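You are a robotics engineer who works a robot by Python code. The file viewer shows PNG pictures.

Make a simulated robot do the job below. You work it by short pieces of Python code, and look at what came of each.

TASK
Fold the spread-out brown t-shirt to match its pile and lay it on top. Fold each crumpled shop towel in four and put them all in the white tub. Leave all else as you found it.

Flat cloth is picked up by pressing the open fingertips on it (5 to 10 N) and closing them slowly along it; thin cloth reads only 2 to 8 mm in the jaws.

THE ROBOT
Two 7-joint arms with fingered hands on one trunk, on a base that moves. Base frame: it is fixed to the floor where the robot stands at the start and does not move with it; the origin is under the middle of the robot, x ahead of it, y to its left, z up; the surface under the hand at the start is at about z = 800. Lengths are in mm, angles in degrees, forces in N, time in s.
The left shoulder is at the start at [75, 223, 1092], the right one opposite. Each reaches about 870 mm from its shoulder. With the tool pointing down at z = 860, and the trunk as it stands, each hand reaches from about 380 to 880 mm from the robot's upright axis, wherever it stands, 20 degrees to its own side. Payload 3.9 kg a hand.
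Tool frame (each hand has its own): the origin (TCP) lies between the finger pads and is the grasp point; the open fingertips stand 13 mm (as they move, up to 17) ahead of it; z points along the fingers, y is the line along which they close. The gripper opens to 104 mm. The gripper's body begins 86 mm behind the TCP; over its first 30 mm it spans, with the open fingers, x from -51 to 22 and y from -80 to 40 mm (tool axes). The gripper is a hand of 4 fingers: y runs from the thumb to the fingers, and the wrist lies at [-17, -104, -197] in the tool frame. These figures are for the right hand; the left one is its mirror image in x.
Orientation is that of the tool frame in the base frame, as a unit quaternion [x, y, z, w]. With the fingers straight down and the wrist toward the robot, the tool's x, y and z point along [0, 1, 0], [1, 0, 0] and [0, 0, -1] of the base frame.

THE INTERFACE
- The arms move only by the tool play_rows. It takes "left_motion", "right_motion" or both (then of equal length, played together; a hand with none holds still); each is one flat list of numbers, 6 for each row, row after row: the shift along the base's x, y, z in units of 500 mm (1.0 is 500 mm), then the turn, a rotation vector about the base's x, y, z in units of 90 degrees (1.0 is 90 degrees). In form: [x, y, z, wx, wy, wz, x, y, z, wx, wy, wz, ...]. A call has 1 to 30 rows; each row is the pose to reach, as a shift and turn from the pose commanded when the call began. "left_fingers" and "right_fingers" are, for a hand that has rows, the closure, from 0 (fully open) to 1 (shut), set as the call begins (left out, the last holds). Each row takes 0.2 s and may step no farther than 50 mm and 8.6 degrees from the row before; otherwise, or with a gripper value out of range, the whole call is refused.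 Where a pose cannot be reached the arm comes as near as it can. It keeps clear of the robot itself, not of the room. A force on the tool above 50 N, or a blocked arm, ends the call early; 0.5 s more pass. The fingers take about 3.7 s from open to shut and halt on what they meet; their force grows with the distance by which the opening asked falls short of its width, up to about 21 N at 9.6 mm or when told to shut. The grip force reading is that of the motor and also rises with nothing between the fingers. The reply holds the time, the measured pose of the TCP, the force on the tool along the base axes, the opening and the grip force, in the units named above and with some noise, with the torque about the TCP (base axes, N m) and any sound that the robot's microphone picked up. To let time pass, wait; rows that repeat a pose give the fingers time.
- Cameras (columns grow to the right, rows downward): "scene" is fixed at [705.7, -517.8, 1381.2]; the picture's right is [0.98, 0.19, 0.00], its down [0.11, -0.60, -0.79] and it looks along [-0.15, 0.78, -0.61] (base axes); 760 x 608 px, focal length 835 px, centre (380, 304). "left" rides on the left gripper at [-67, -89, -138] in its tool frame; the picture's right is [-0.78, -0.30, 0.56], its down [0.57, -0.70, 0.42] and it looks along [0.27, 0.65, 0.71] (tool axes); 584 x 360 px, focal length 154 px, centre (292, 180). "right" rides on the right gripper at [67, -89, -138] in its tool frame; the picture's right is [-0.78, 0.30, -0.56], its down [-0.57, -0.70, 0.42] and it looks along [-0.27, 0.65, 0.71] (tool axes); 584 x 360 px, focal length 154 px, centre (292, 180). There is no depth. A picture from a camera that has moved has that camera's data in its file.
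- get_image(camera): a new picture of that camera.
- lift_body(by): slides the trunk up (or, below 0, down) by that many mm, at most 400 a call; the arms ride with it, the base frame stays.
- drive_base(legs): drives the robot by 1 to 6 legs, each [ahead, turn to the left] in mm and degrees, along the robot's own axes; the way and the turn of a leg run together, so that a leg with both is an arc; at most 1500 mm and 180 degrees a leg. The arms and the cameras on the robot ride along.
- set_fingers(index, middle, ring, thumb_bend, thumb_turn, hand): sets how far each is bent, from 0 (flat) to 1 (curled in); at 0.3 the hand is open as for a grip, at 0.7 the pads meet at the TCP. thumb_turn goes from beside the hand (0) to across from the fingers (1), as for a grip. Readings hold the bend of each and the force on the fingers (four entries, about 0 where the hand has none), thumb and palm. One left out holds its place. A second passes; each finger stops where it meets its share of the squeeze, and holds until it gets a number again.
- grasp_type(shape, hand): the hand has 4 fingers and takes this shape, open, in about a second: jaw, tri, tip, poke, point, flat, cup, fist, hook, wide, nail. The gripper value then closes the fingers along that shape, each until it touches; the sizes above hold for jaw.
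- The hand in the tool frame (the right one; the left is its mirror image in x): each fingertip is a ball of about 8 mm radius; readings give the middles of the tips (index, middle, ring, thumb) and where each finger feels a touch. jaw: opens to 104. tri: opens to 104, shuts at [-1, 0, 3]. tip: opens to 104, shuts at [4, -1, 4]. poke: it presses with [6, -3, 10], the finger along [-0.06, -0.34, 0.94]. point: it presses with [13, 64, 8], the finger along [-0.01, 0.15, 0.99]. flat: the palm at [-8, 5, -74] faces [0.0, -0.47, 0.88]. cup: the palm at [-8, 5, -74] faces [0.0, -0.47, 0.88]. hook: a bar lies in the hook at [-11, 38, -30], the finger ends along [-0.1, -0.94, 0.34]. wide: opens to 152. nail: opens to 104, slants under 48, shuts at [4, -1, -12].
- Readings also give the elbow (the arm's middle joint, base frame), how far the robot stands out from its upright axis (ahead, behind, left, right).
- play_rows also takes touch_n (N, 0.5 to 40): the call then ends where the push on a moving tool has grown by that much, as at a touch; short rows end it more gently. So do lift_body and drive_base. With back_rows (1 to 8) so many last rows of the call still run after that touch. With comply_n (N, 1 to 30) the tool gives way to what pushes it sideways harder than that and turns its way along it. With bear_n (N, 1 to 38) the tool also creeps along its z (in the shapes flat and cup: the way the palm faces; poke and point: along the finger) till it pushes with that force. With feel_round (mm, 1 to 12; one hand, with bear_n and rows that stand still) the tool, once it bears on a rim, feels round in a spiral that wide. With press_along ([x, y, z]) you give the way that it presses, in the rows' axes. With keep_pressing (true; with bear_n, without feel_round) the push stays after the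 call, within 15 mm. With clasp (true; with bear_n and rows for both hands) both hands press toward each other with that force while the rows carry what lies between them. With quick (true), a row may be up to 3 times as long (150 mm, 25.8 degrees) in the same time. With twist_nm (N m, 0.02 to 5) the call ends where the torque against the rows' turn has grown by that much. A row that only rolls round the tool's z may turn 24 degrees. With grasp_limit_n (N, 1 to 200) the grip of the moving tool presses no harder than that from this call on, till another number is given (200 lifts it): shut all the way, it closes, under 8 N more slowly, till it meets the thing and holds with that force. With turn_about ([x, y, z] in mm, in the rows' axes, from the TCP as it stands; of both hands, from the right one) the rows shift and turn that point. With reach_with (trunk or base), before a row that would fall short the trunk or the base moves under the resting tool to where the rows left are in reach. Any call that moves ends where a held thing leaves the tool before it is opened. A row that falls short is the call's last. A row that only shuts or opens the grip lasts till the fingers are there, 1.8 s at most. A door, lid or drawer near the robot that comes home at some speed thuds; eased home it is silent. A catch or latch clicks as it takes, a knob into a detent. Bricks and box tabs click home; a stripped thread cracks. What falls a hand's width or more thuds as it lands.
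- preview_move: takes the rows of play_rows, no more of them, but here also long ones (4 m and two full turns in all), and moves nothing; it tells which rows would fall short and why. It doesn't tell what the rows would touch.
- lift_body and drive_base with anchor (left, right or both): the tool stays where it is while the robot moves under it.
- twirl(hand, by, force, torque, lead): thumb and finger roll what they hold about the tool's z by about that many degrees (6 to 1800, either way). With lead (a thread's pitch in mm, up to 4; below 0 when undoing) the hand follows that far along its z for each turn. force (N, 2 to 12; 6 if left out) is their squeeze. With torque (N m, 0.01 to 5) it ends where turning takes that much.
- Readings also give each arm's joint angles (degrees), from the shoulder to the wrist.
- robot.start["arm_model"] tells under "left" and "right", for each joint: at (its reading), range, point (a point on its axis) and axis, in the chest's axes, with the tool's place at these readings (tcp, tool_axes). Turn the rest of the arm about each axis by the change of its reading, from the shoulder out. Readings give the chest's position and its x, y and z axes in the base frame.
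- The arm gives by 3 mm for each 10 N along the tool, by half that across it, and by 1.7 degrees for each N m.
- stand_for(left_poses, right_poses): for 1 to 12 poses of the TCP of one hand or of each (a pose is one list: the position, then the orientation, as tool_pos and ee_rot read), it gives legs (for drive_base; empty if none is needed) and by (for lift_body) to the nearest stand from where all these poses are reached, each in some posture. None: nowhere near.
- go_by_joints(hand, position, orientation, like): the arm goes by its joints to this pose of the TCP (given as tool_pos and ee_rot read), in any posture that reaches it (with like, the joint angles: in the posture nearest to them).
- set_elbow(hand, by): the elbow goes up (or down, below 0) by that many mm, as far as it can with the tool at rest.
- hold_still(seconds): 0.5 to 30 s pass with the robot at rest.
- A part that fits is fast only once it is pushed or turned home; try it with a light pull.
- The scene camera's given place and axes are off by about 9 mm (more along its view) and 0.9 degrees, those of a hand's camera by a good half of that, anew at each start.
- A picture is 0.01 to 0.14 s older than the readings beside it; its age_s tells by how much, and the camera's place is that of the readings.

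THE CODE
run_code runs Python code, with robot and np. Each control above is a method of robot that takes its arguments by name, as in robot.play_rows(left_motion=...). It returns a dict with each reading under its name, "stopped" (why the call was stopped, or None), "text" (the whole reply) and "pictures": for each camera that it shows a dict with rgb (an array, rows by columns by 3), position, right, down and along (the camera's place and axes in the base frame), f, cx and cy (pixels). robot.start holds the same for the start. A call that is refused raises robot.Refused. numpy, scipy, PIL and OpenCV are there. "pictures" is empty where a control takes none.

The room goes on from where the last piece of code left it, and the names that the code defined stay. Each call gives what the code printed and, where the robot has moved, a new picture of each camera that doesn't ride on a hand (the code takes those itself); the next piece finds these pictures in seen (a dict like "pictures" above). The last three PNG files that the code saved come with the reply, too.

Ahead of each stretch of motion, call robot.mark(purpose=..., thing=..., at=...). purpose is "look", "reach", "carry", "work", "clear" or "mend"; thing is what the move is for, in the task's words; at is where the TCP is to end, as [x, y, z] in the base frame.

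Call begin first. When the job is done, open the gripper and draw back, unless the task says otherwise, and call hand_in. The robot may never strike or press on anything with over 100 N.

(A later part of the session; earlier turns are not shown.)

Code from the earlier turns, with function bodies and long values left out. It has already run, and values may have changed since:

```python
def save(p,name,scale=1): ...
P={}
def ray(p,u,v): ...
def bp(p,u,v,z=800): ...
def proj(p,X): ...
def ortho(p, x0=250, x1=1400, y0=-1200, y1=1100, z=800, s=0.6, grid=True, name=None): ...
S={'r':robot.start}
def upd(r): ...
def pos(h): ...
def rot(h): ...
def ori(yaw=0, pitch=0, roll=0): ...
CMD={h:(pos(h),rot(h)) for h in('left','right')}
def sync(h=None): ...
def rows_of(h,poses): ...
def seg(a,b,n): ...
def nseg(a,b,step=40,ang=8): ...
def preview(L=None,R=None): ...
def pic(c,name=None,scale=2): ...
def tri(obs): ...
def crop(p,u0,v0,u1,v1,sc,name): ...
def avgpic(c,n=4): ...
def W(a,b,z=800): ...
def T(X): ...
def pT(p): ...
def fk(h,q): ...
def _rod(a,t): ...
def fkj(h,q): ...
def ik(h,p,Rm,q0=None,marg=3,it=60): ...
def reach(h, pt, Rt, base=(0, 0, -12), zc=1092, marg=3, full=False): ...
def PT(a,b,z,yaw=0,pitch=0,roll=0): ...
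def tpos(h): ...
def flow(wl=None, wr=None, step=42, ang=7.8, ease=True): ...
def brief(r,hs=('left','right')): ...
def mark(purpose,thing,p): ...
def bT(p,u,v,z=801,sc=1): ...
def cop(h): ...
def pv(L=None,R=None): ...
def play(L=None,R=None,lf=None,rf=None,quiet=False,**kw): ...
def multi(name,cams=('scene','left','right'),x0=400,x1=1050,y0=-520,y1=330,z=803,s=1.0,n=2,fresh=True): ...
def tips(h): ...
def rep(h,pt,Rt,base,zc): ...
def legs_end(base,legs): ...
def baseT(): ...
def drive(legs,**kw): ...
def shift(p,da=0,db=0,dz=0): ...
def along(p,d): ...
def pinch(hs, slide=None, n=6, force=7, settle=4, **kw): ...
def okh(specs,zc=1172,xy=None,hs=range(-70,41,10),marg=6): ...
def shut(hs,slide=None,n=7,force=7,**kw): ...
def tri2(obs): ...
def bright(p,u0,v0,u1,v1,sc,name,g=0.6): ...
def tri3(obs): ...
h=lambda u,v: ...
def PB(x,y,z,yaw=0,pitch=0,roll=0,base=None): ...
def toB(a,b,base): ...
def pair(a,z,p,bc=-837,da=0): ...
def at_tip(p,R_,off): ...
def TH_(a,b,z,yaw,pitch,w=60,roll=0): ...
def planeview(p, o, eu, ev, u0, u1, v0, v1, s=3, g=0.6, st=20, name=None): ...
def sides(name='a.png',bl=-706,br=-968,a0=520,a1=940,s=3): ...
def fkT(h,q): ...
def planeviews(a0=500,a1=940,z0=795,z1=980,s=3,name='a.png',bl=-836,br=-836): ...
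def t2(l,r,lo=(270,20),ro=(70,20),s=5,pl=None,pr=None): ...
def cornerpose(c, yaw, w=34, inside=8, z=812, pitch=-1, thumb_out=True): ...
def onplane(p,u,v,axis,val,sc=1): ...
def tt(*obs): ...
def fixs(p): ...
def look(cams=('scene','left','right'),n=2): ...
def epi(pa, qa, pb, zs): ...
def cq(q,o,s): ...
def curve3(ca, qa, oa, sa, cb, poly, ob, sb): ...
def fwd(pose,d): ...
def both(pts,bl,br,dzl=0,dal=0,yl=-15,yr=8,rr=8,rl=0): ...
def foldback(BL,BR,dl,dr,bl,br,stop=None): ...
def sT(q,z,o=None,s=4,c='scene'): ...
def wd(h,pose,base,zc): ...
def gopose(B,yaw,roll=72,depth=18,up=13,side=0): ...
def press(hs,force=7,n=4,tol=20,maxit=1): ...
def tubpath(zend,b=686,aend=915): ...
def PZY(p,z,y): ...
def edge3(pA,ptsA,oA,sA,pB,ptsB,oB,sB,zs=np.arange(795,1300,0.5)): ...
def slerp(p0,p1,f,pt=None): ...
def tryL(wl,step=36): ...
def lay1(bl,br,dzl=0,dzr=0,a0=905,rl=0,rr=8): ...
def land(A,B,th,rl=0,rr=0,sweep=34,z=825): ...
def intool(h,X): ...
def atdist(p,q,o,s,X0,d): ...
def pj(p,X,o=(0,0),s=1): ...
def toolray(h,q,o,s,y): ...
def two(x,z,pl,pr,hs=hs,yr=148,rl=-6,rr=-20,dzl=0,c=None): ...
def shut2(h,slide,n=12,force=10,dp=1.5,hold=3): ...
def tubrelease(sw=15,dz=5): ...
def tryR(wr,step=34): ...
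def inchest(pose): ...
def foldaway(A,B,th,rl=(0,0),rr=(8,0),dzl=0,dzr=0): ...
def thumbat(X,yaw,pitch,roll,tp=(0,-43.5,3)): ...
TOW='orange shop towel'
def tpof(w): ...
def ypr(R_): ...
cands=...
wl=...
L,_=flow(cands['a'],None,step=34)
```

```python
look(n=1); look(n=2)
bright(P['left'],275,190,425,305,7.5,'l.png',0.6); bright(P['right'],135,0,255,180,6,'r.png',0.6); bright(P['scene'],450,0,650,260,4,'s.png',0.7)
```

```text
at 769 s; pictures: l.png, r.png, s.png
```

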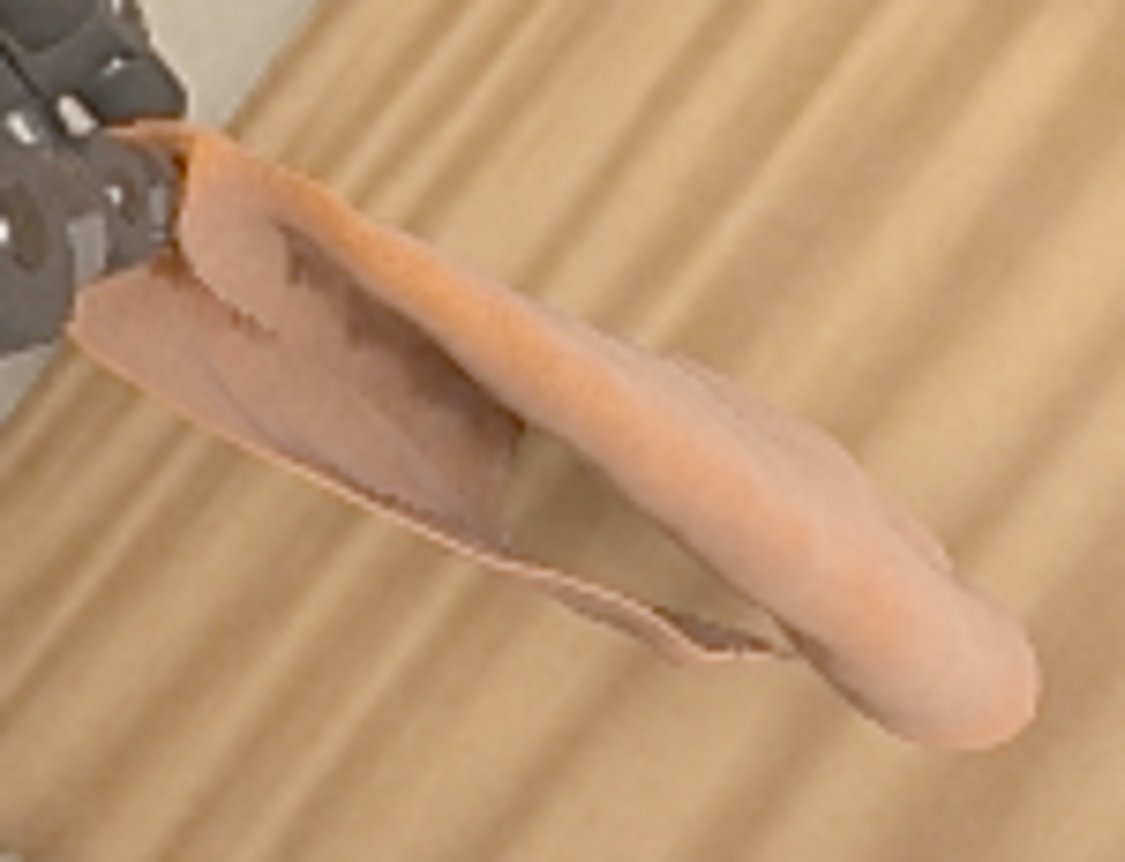

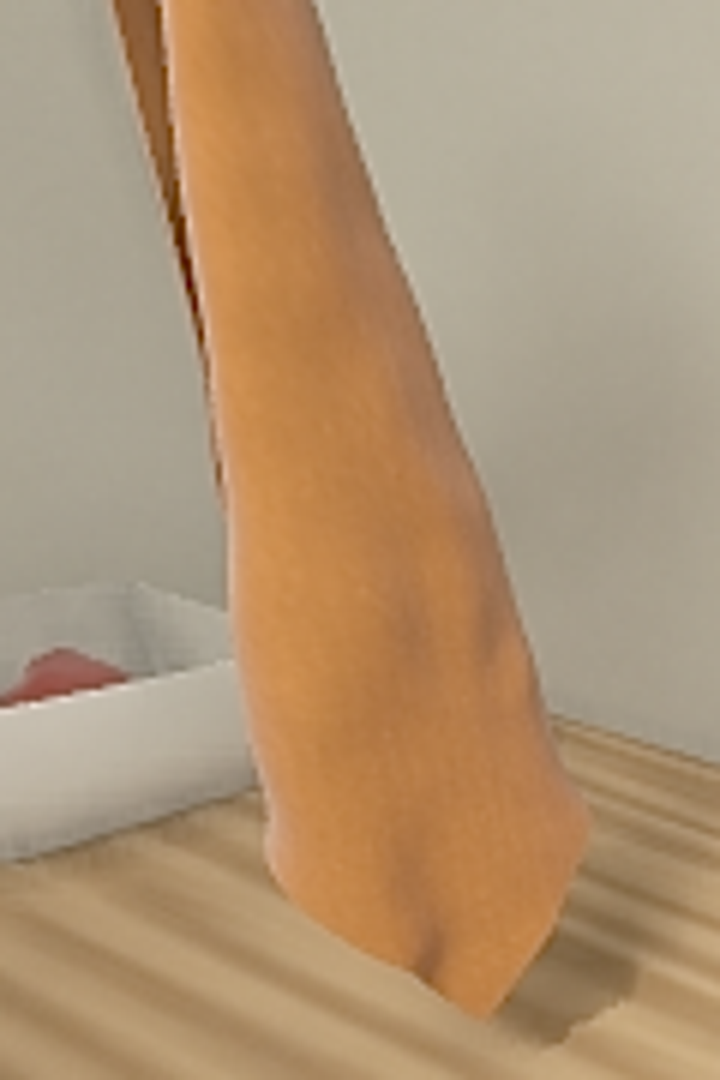

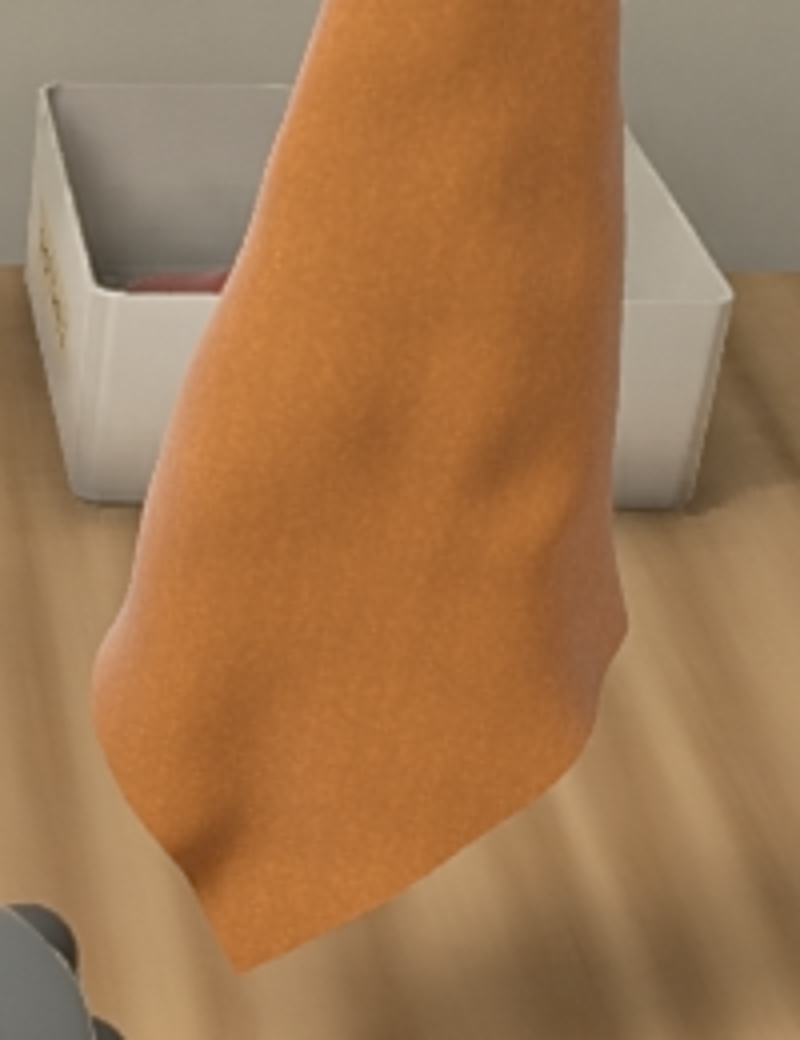

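```python
oL=(275,190); X0=tpos('left')
for q in [(785,657),(700,660),(510,548),(522,428),(1040,680),(950,750)]:
    print(q,[atdist(P['left'],q,oL,7.5,X0,d)[1] for d in (265,295,330)])
print('bottom',tt(('scene',(243,972),(450,0),4),('right',(487,1020),(135,0),6)))
print('nearfold',tt(('scene',(95,700),(450,0),4),('right',(270,860),(135,0),6)))
for y,p in [(20,5),(35,8),(50,12),(60,18)]:
    print(y,end=' '); tryL([PT(800,200,1268,y,p)])
```

```text
(785, 657) [array([ 741.,  211., 1008.]), array([747., 214., 977.]), array([753., 217., 941.])]
(700, 660) [array([ 756.,  227., 1007.]), array([762., 231., 976.]), array([770., 235., 940.])]
(510, 548) [array([ 811.,  241., 1006.]), array([821., 246., 977.]), array([832., 251., 944.])]
(522, 428) [array([ 829.,  211., 1005.]), array([840., 213., 976.]), array([853., 216., 943.])]
(1040, 680) [array([ 699.,  176., 1021.]), array([701., 176., 989.]), array([704., 176., 951.])]
(950, 750) [array([ 705.,  202., 1018.]), array([708., 204., 986.]), array([711., 206., 948.])]
bottom (array([742., 146., 848.]), [[-0.2, 0.4], [-0.1, -0.1]])
nearfold (array([697., 177., 929.]), [[-0.6, -7.3], [2.6, 3.2]])
20 7 every row is in reach
35 9 every row is in reach
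50 11 every row is in reach
60 13 every row is in reach
at 769 s; pictures: scene
```

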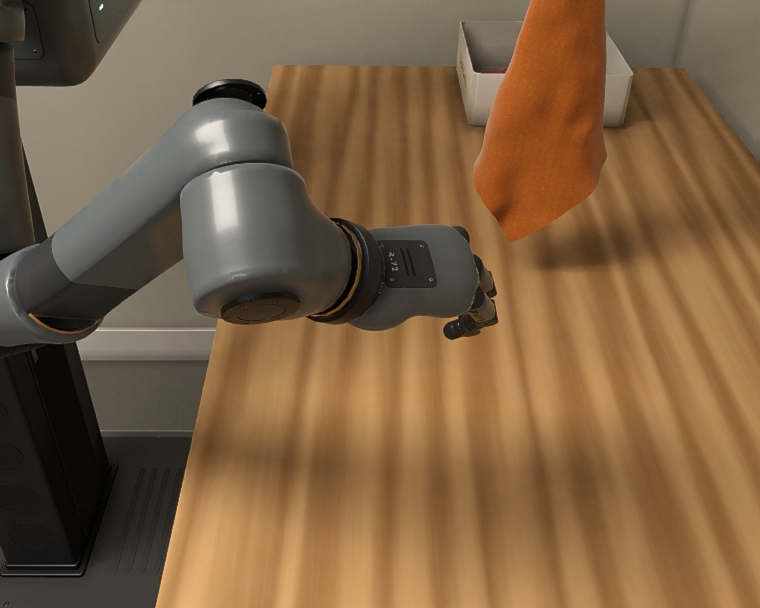

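```python
wl=[PT(798,200,1268,18,9),PT(800,200,1268,60,14)]
wr=[PT(660,-100,1020,6,5,52),fwd(gopose((778,150,975),-8),-185)]
L,R=flow(wl,wr,step=30,ang=6); print(len(L))
if pv(L,R):
    mark('reach',TOW,R[-1]); play(L+[L[-1]]*2,R+[R[-1]]*2)
look(n=1); look(n=2)
save(P['scene'],'s.png',1.5); save(P['left'],'l.png',2); save(P['right'],'r.png',2); print(S['r']['left_joint angles'],S['r']['right_joint angles'])
```

```text
16
every row is in reach
t=773.1 stopped=None
  left: T=[ 799.3  199.1 1267.6] F=[0.2, 0.0, 0.3] w=0.0 gf=21.1 ff=[0.0, 0.0, 0.0, 0.1, 0.0, 0.0] elbowT=[ 524.  378. 1407.]
  right: T=[ 755.3   -5.6 1045.3] F=[-0.6, 0.0, -0.6] w=24.8 gf=0.1 ff=[0.0, 0.1, 0.0, 0.0, 0.0, 0.1] elbowT=[321. -71. 949.]
[124.5, 20.4, -93.2, 69.9, 87.5, -115.5, 122.0] [5.7, 13.3, 20.5, 118.0, 70.3, -73.9, 35.1]
at 774 s; pictures: scene, s.png, l.png, r.png
```

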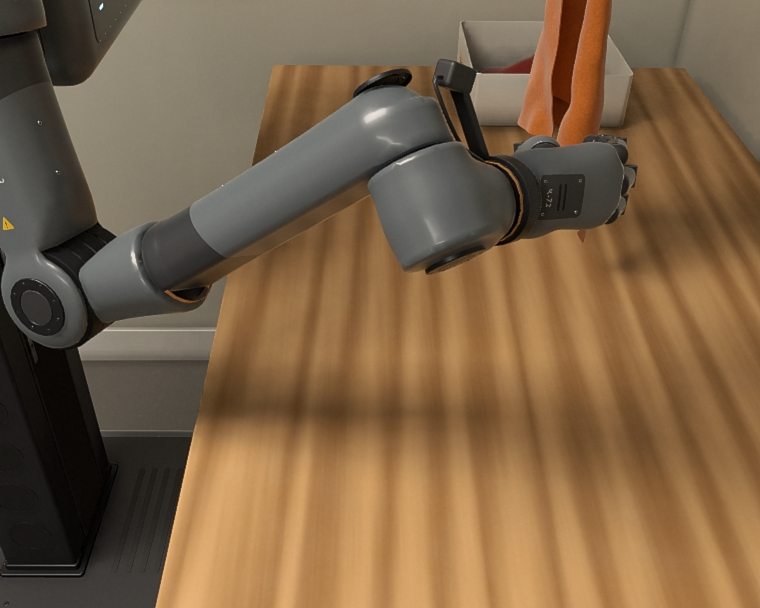

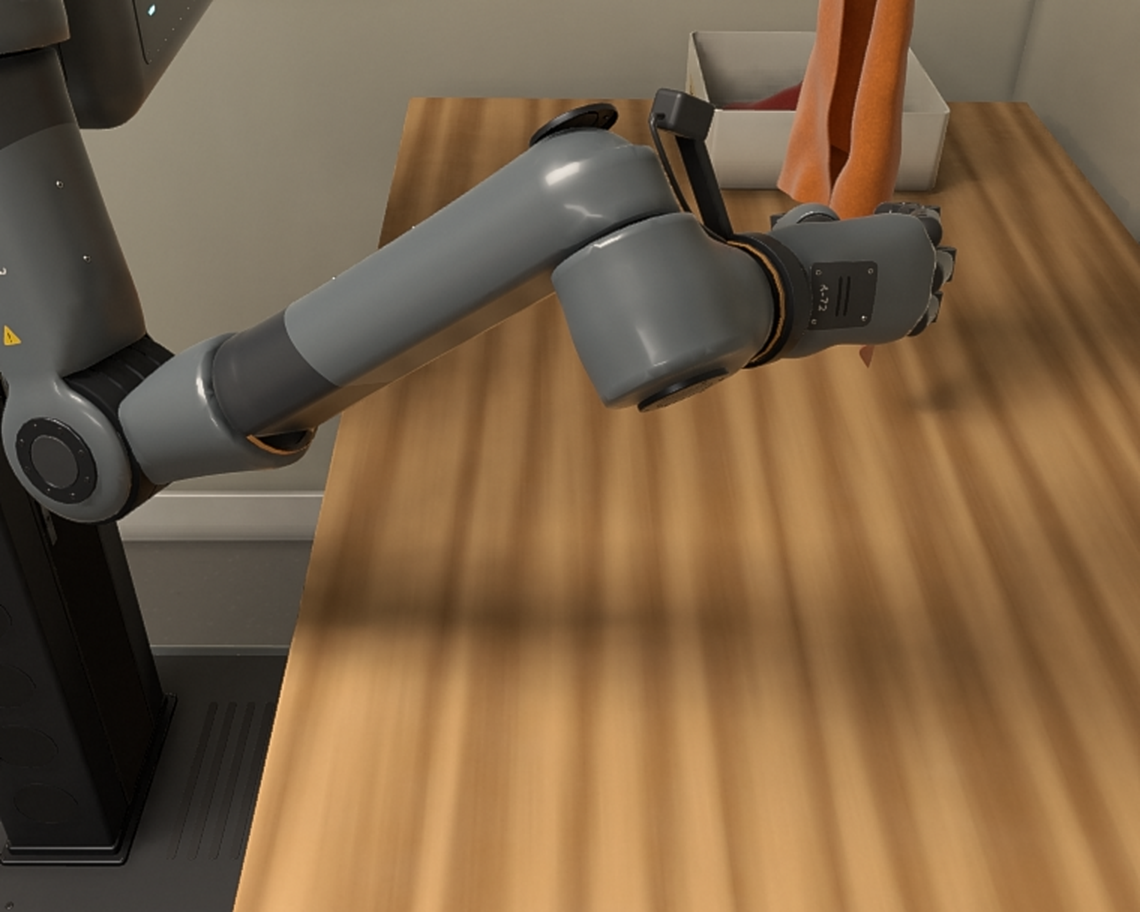

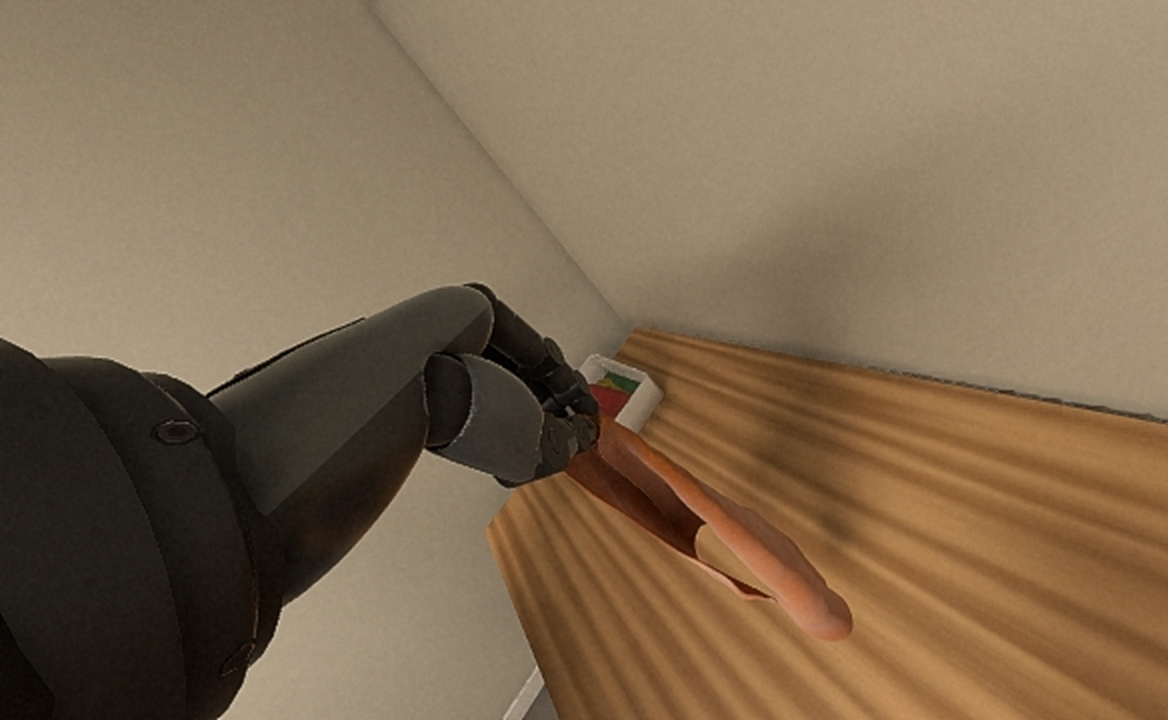

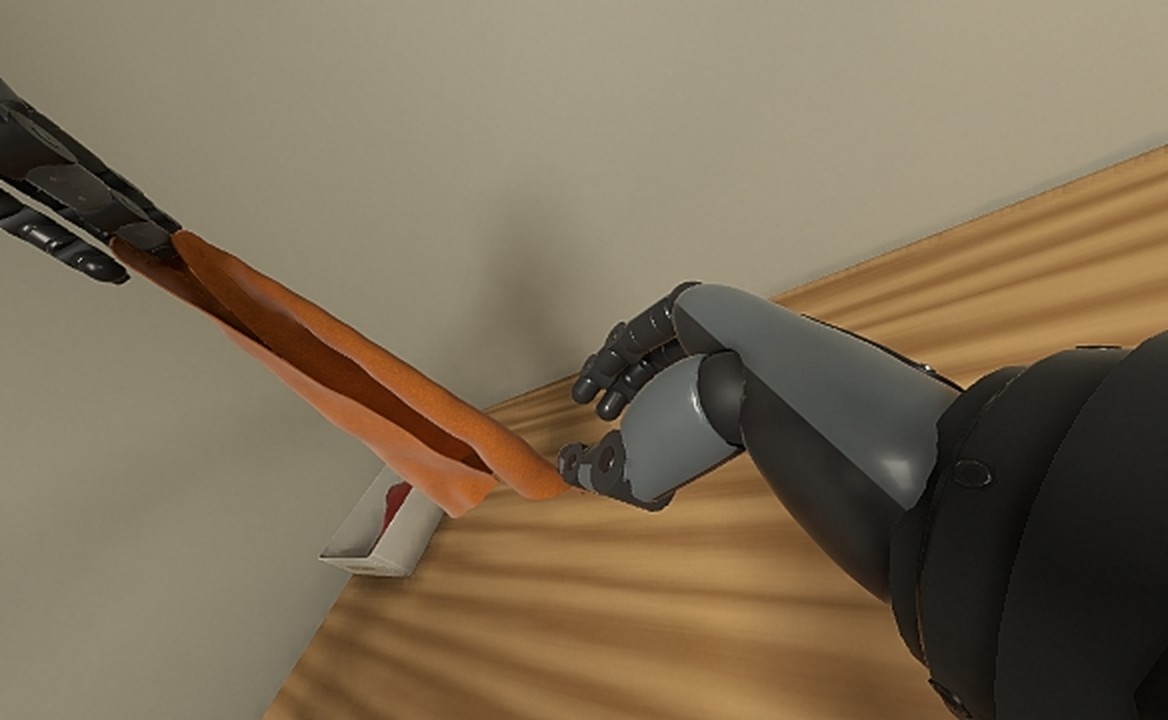

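```python
look(n=3)
oL,oR,oS=(320,230),(180,180),(490,20)
bright(P['left'],320,230,440,330,9,'l.png',0.6); bright(P['right'],180,180,300,270,9,'r.png',0.6); bright(P['scene'],490,20,630,160,7,'s.png',0.7)
```

```text
at 777 s; pictures: l.png, r.png, s.png
```

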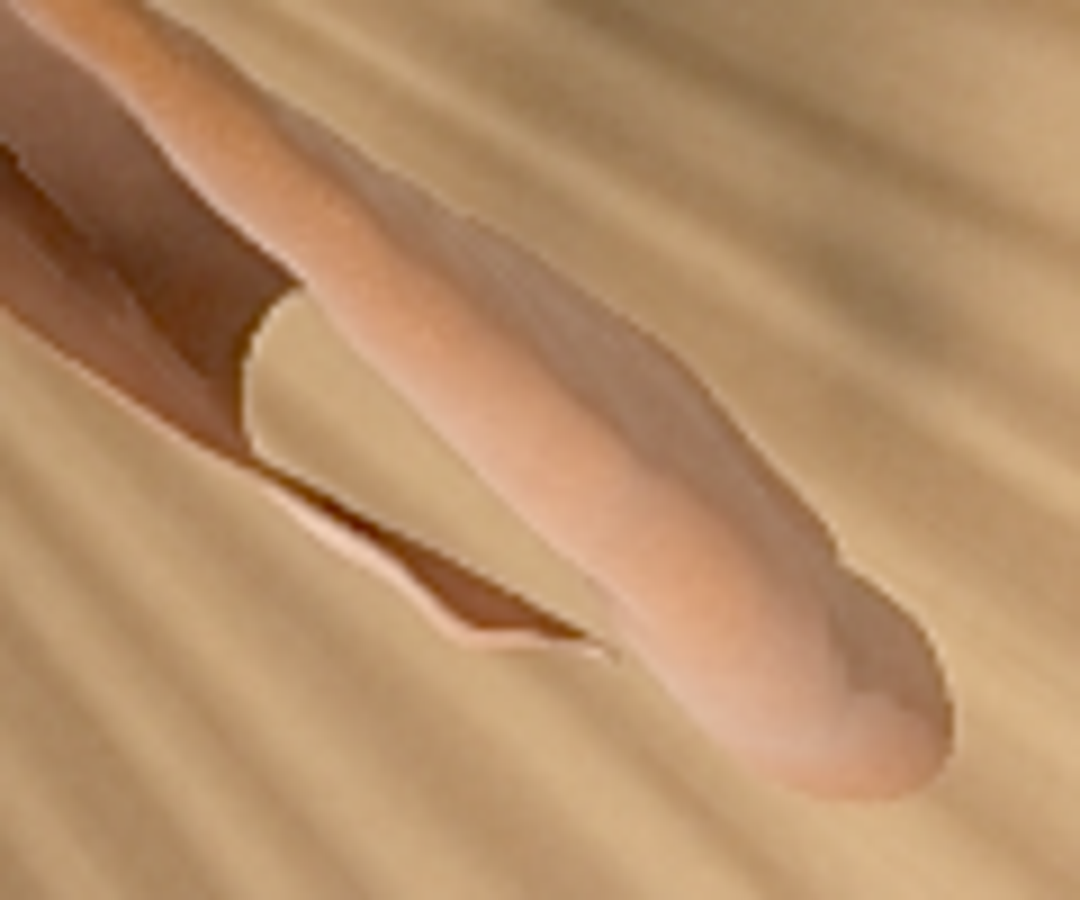

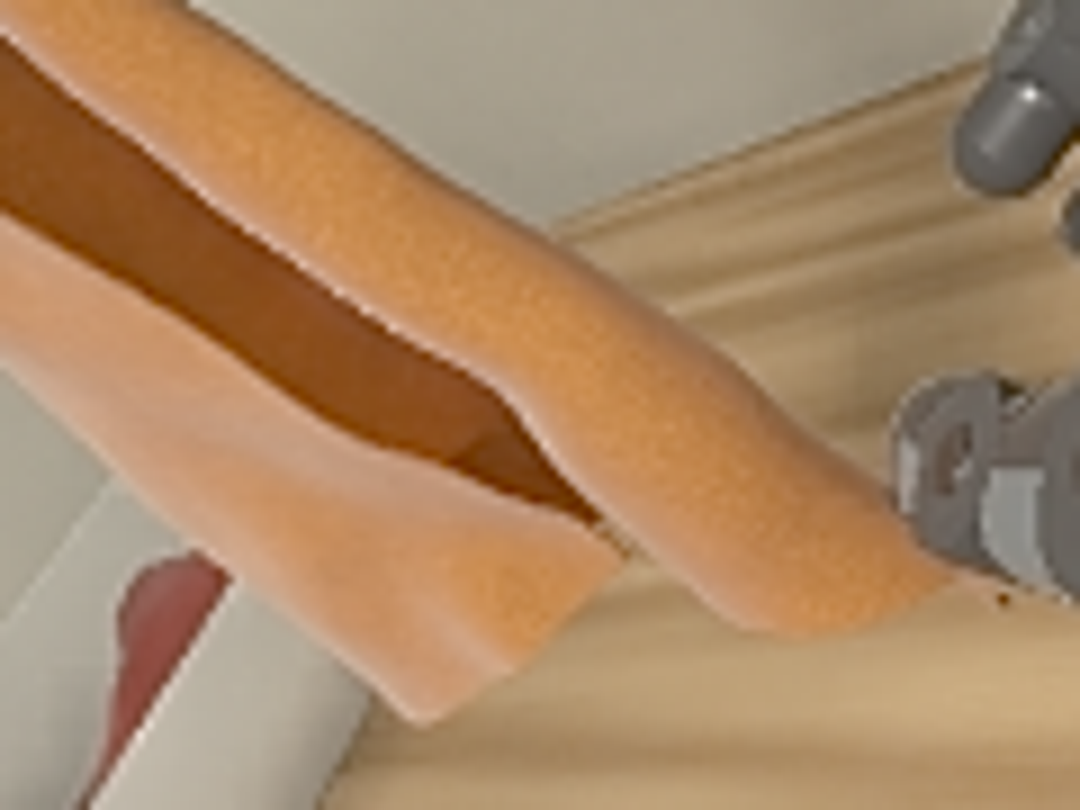

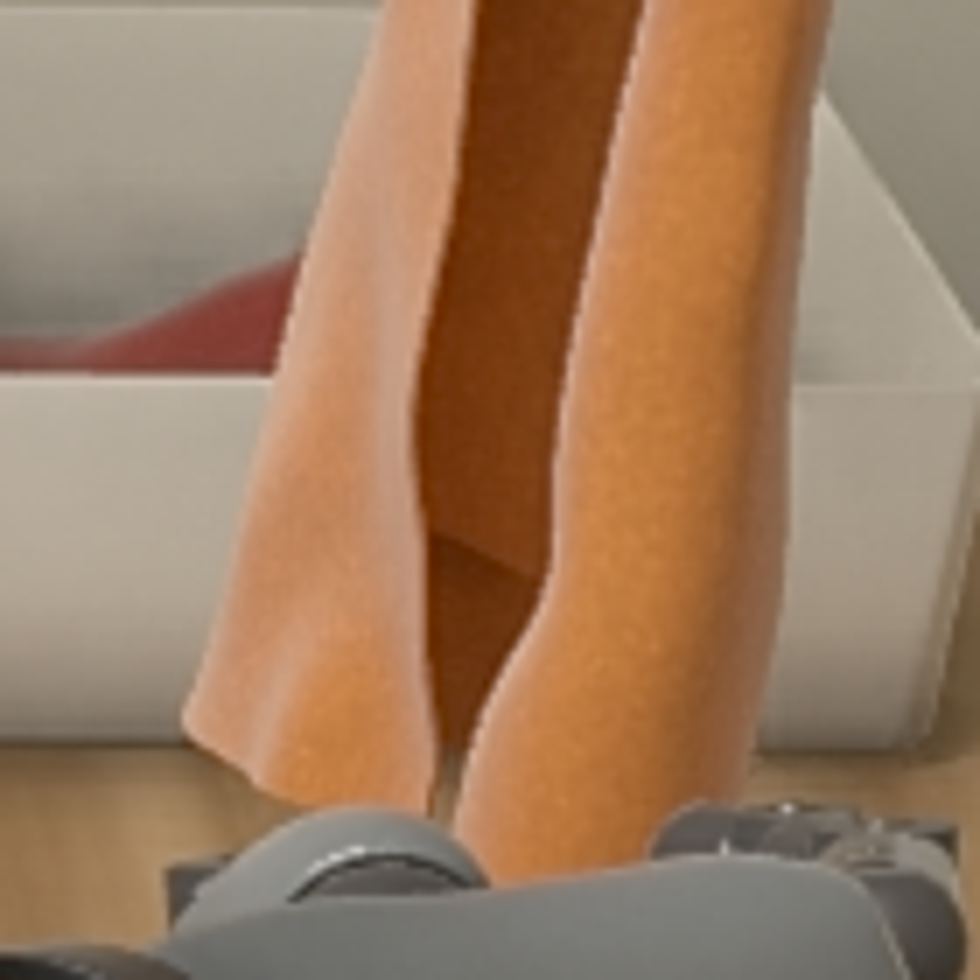

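```python
print('tip',tt(('left',(615,657),oL,9),('right',(625,557),oR,9)))
print('side edge'); edge3(P['right'],[(600,530),(500,492),(380,445),(320,415),(200,330),(50,240)],oR,9,P['scene'],[(430,850),(430,810),(436,750),(428,600),(414,420),(450,220),(472,0)],oS,7)
print('bottom edge'); edge3(P['right'],[(570,610),(520,668),(425,725)],oR,9,P['scene'],[(430,850),(320,810),(260,790),(185,720)],oS,7)
print('roll near side'); edge3(P['right'],[(500,395),(560,470),(620,540),(740,628)],oR,9,P['scene'],[(640,0),(580,300),(555,480),(545,600),(480,720),(455,830),(490,885)],oS,7)
for q in [(640,640),(760,780),(870,800),(950,720),(580,570)]: print(q,[atdist(P['left'],q,oL,9,tpos('left'),d)[1] for d in (295,340)])
```

```text
tip (array([776., 159., 973.]), [[0.6, -0.2], [-0.5, 0.5]])
side edge
(600, 530) [773. 147. 989.] 0.1
(500, 492) [ 771.  153. 1010.] 0.1
(380, 445) [ 766.  155. 1037.] 0.1
(320, 415) [ 767.  161. 1047.] 0.3
(200, 330) [ 768.  162. 1075.] 0.0
(50, 240) [ 763.  153. 1106.] 4.2
bottom edge
(570, 610) [780. 204. 950.] 0.0
(520, 668) [763. 204. 957.] 0.0
(425, 725) [794. 372. 875.] 0.0
roll near side
(500, 395) [ 787.  154. 1020.] 0.1
(560, 470) [783. 155. 998.] 0.2
(620, 540) [781. 162. 973.] 0.1
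(740, 628) [760. 120. 967.] 23.9
(640, 640) [array([781., 156., 976.]), array([779., 167., 930.])]
(760, 780) [array([775., 130., 982.]), array([772., 138., 934.])]
(870, 800) [array([785., 116., 985.]), array([784., 122., 937.])]
(950, 720) [array([806., 111., 986.]), array([807., 117., 938.])]
(580, 570) [array([784., 171., 974.]), array([783., 183., 928.])]
at 777 s; pictures: none, as the robot has not moved
```

```python
yw=-18
wr=[PT(742,85,1066,-13,0,72),PT(751,143,1058,yw,0,72),PT(758,170,1040,yw,0,72),PT(760,176,1015,yw,0,72),PT(761,177,994,yw,0,72)]
_,R=flow(None,wr,step=18); print(len(R))
if pv(None,R):
    mark('reach',TOW,R[-1]); play(None,R+[R[-1]])
look()
bright(P['right'],220,140,350,260,8,'r.png',0.6); bright(P['left'],320,210,460,350,7,'l.png',0.6); save(P['scene'],'s.png',1.2); print(tips('right'))
```

```text
15
every row is in reach
t=780.7 stopped=None
  right: T=[760.2 178.  994.5] F=[-1.4, -0.7, -0.3] w=24.8 gf=0.0 ff=[0.1, 0.0, 0.0, 0.1, 0.0, 0.1] elbowT=[276. -51. 940.]
[[ 781.  178. 1002.]
 [ 779.  171.  983.]
 [ 776.  163.  965.]
 [ 741.  188.  993.]]
at 781 s; pictures: scene, r.png, l.png, s.png
```

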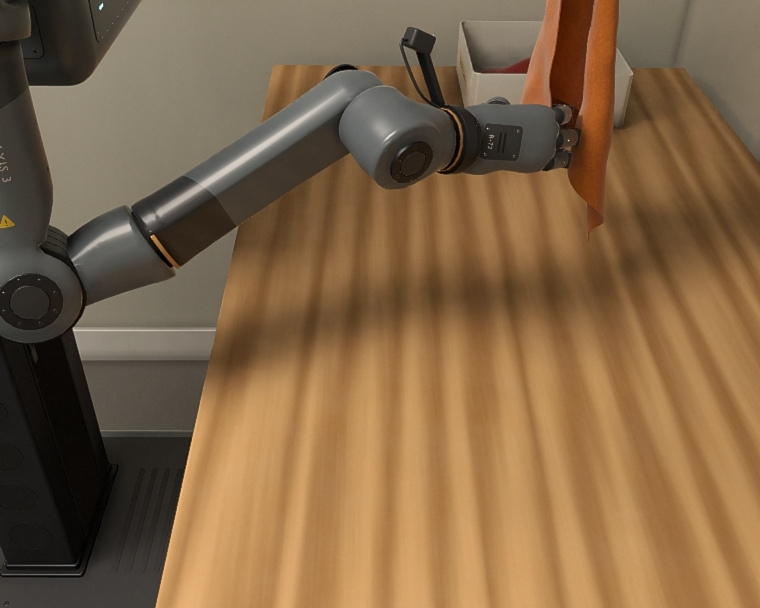

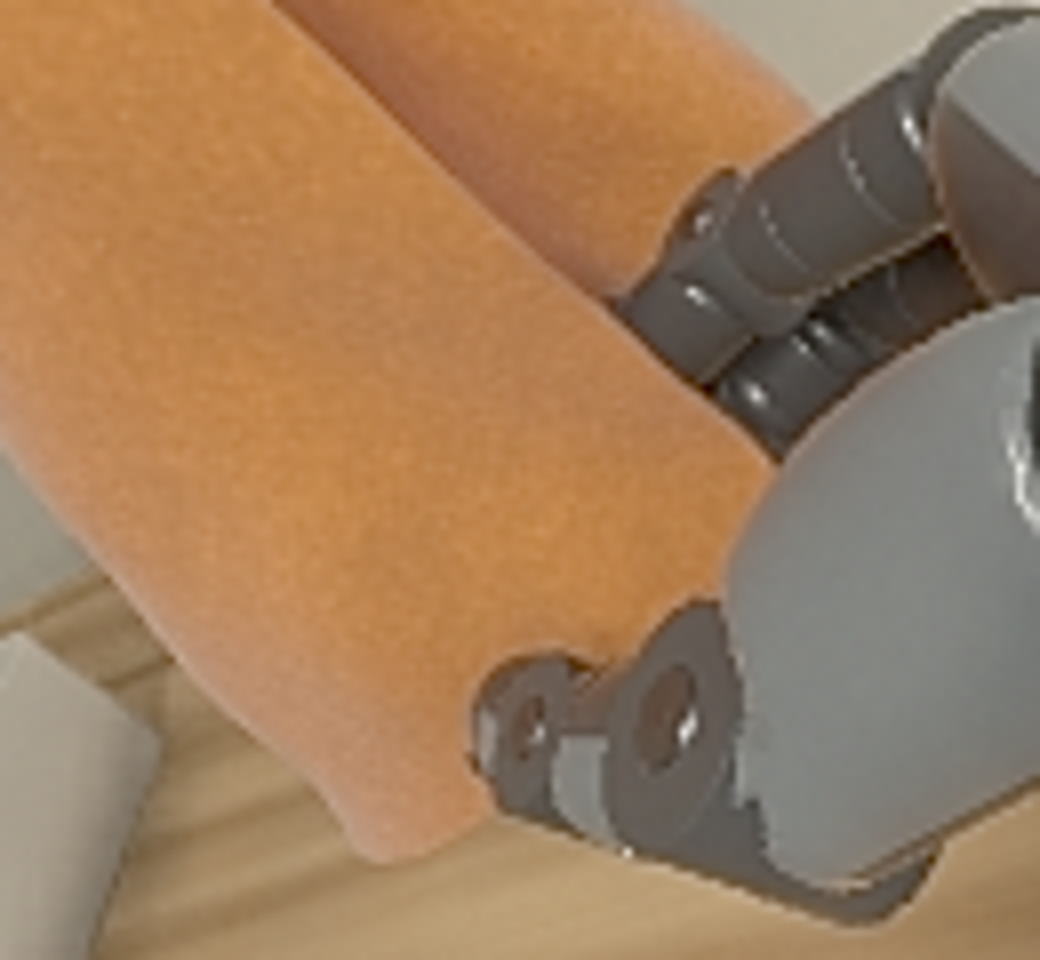

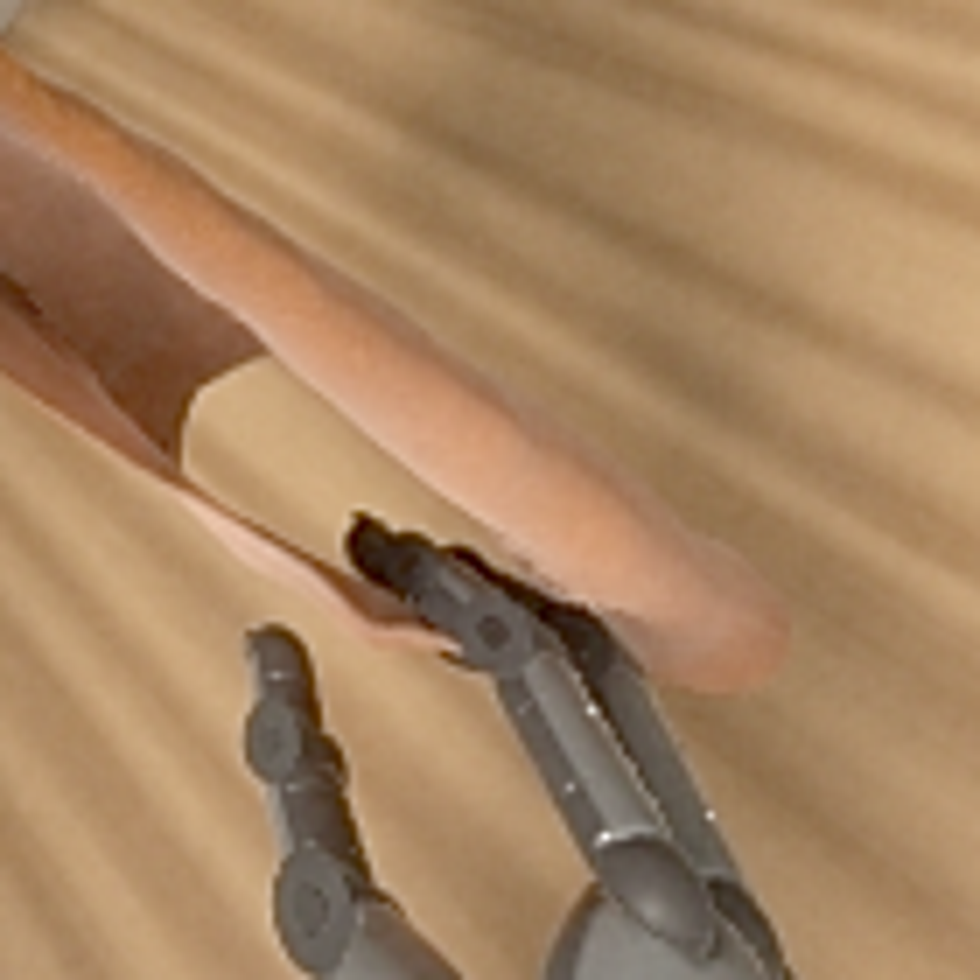

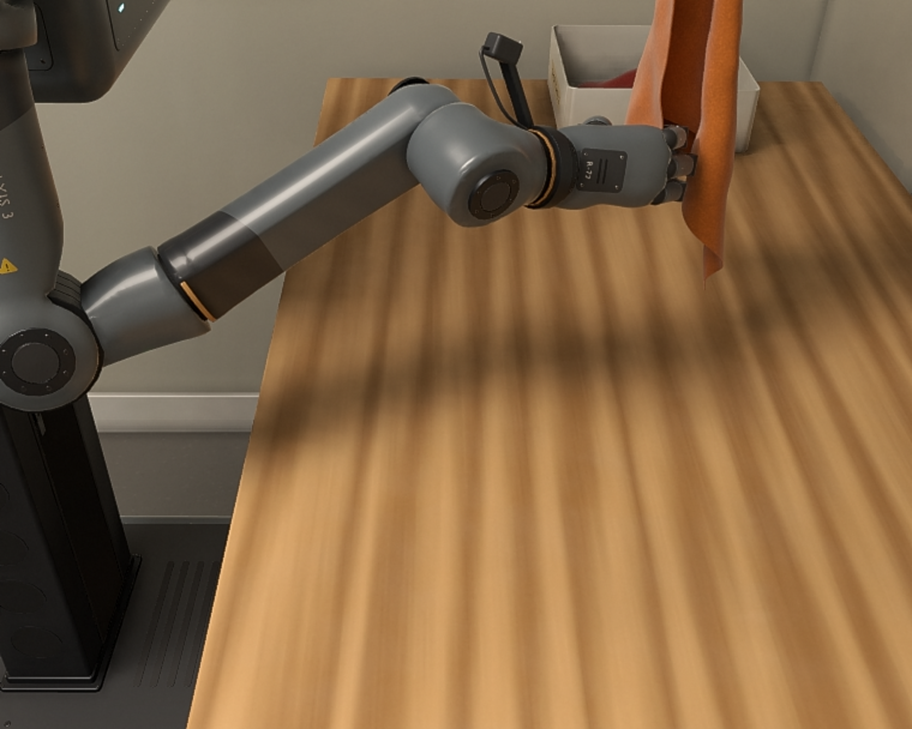

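```python
g2=shift(CMD['right'],7,-4,-4)
mark('reach',TOW,g2); play(None,seg(CMD['right'],g2,3)+[g2]*3,rf=1)
look()
bright(P['right'],220,140,350,260,8,'r.png',0.6); bright(P['left'],320,210,460,350,7,'l.png',0.6)
print(np.linalg.norm(pos('left')-pos('right')),S['r']['right_fingertips'])
```

```text
t=783.0 stopped=None
  right: T=[767.3 174.1 990.4] F=[-1.0, -0.5, -0.2] w=0.0 gf=19.0 ff=[0.0, 0.0, 0.0, 0.0, 0.0, 0.1] elbowT=[282. -56. 941.]
279.92418616475425 [[7.3, 4.7, 6.1], [-10.7, 3.1, 3.6], [-29.0, 0.5, 0.5], [-1.2, -10.3, 4.1]]
at 784 s; pictures: scene, r.png, l.png
```

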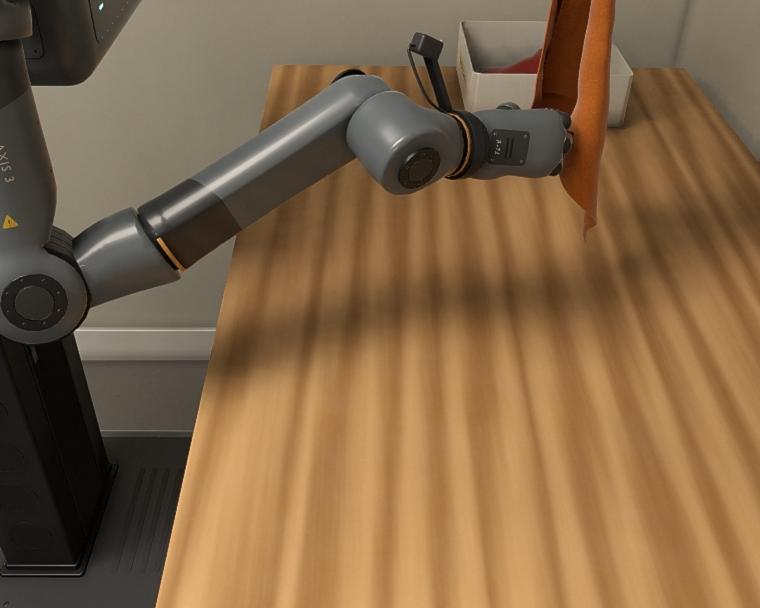

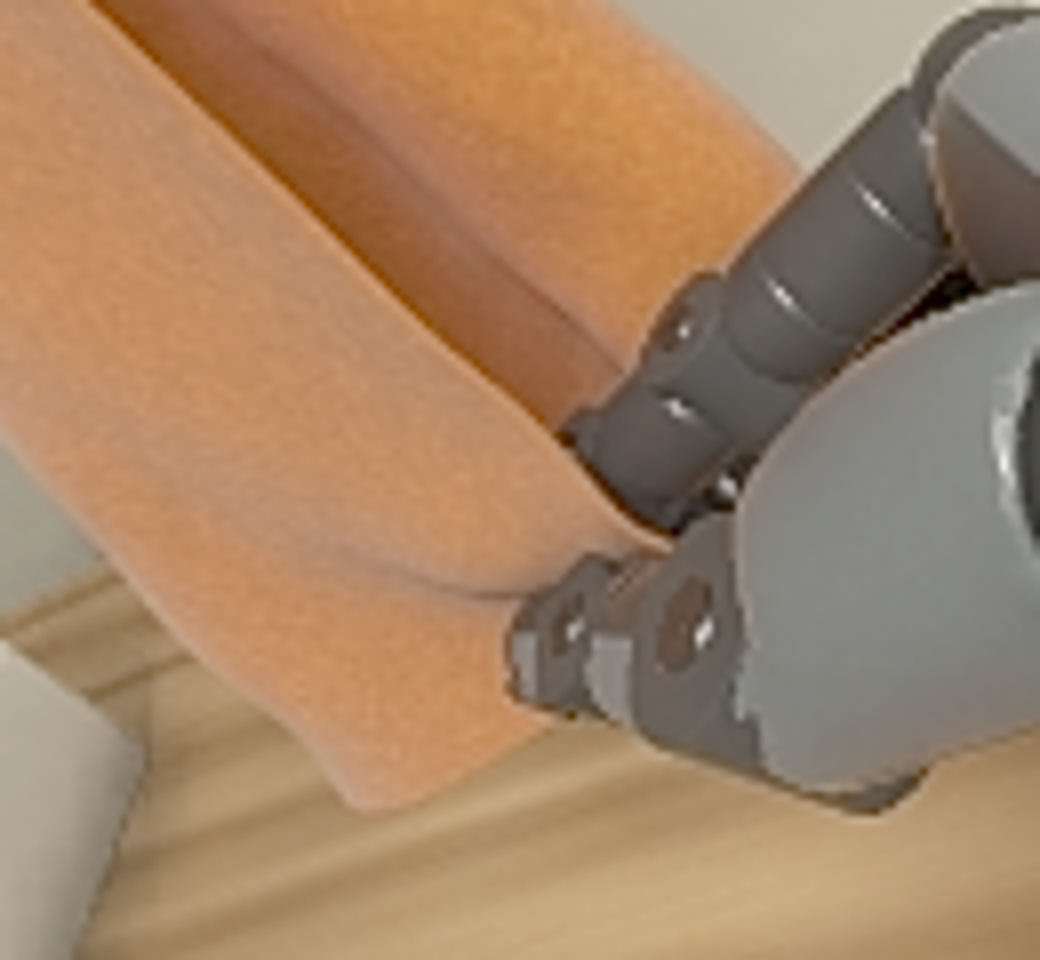

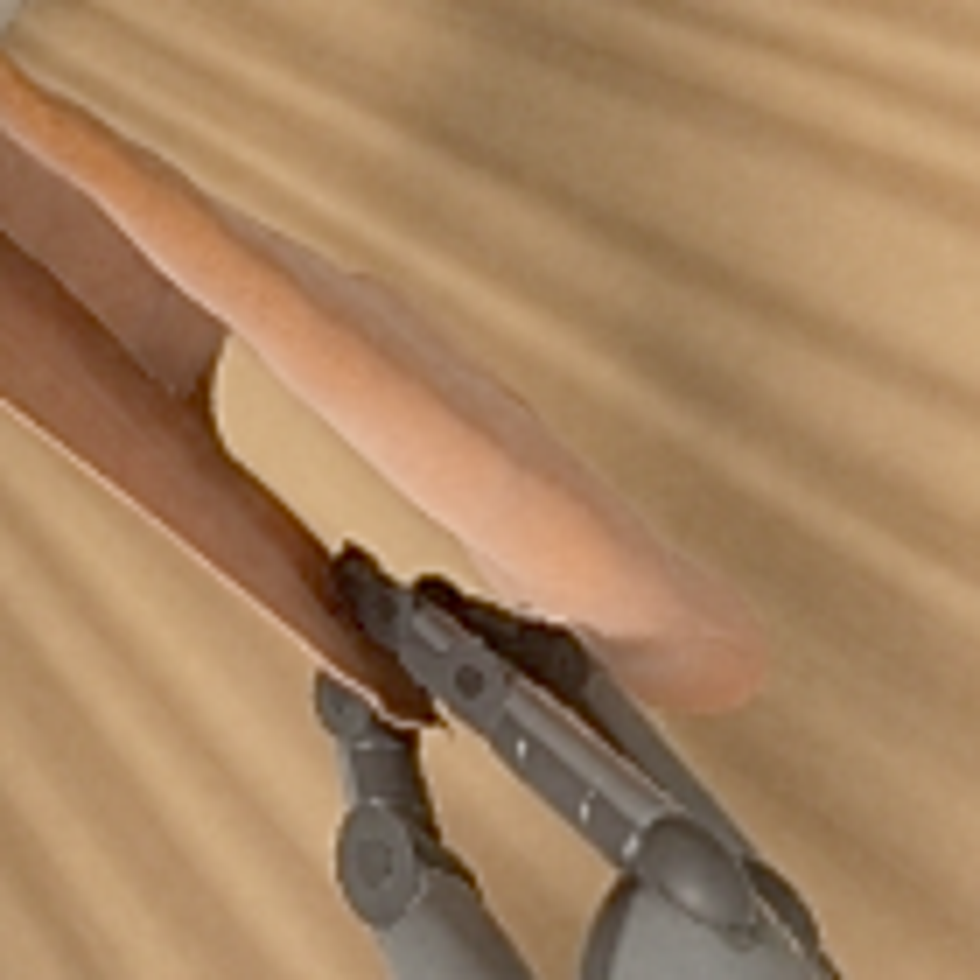

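```python
wl=[PT(806,245,1262,60,14,0),PT(815,295,1232,60,14,0),PT(824,330,1190,60,14,0),PT(830,345,1152,60,14,0)]
wr=[PT(780,135,1012,-14,3,58),PT(798,98,1042,-8,7,42),PT(818,70,1098,-3,11,22),PT(830,64,1152,0,14,8)]
L,R=flow(wl,wr,step=24)
print([round(np.linalg.norm(a[0]-b[0])) for a,b in zip(L,R)])
if pv(L,R):
    mark('work',TOW,R[-1]); play(L+[L[-1]]*2,R+[R[-1]]*2)
look(n=1)
save(P['scene'],'s.png',1.2); save(P['left'],'l.png',2); save(P['right'],'r.png',2)
```

```text
[278, 275, 274, 274, 274, 274, 275, 276, 276, 279, 281]
every row is in reach
t=787.9 stopped=None
  left: T=[ 829.9  342.7 1151.3] F=[1.5, -5.8, 0.9] w=0.0 gf=21.4 ff=[0.0, 0.0, 0.0, 0.0, 0.1, 0.0] elbowT=[ 521.  480. 1419.]
  right: T=[ 829.2   65.6 1153.6] F=[-2.1, 5.1, -0.8] w=0.0 gf=20.8 ff=[0.1, 0.0, 0.1, 0.0, 0.0, 0.1] elbowT=[ 479. -158. 1098.]
at 788 s; pictures: scene, s.png, l.png, r.png
```

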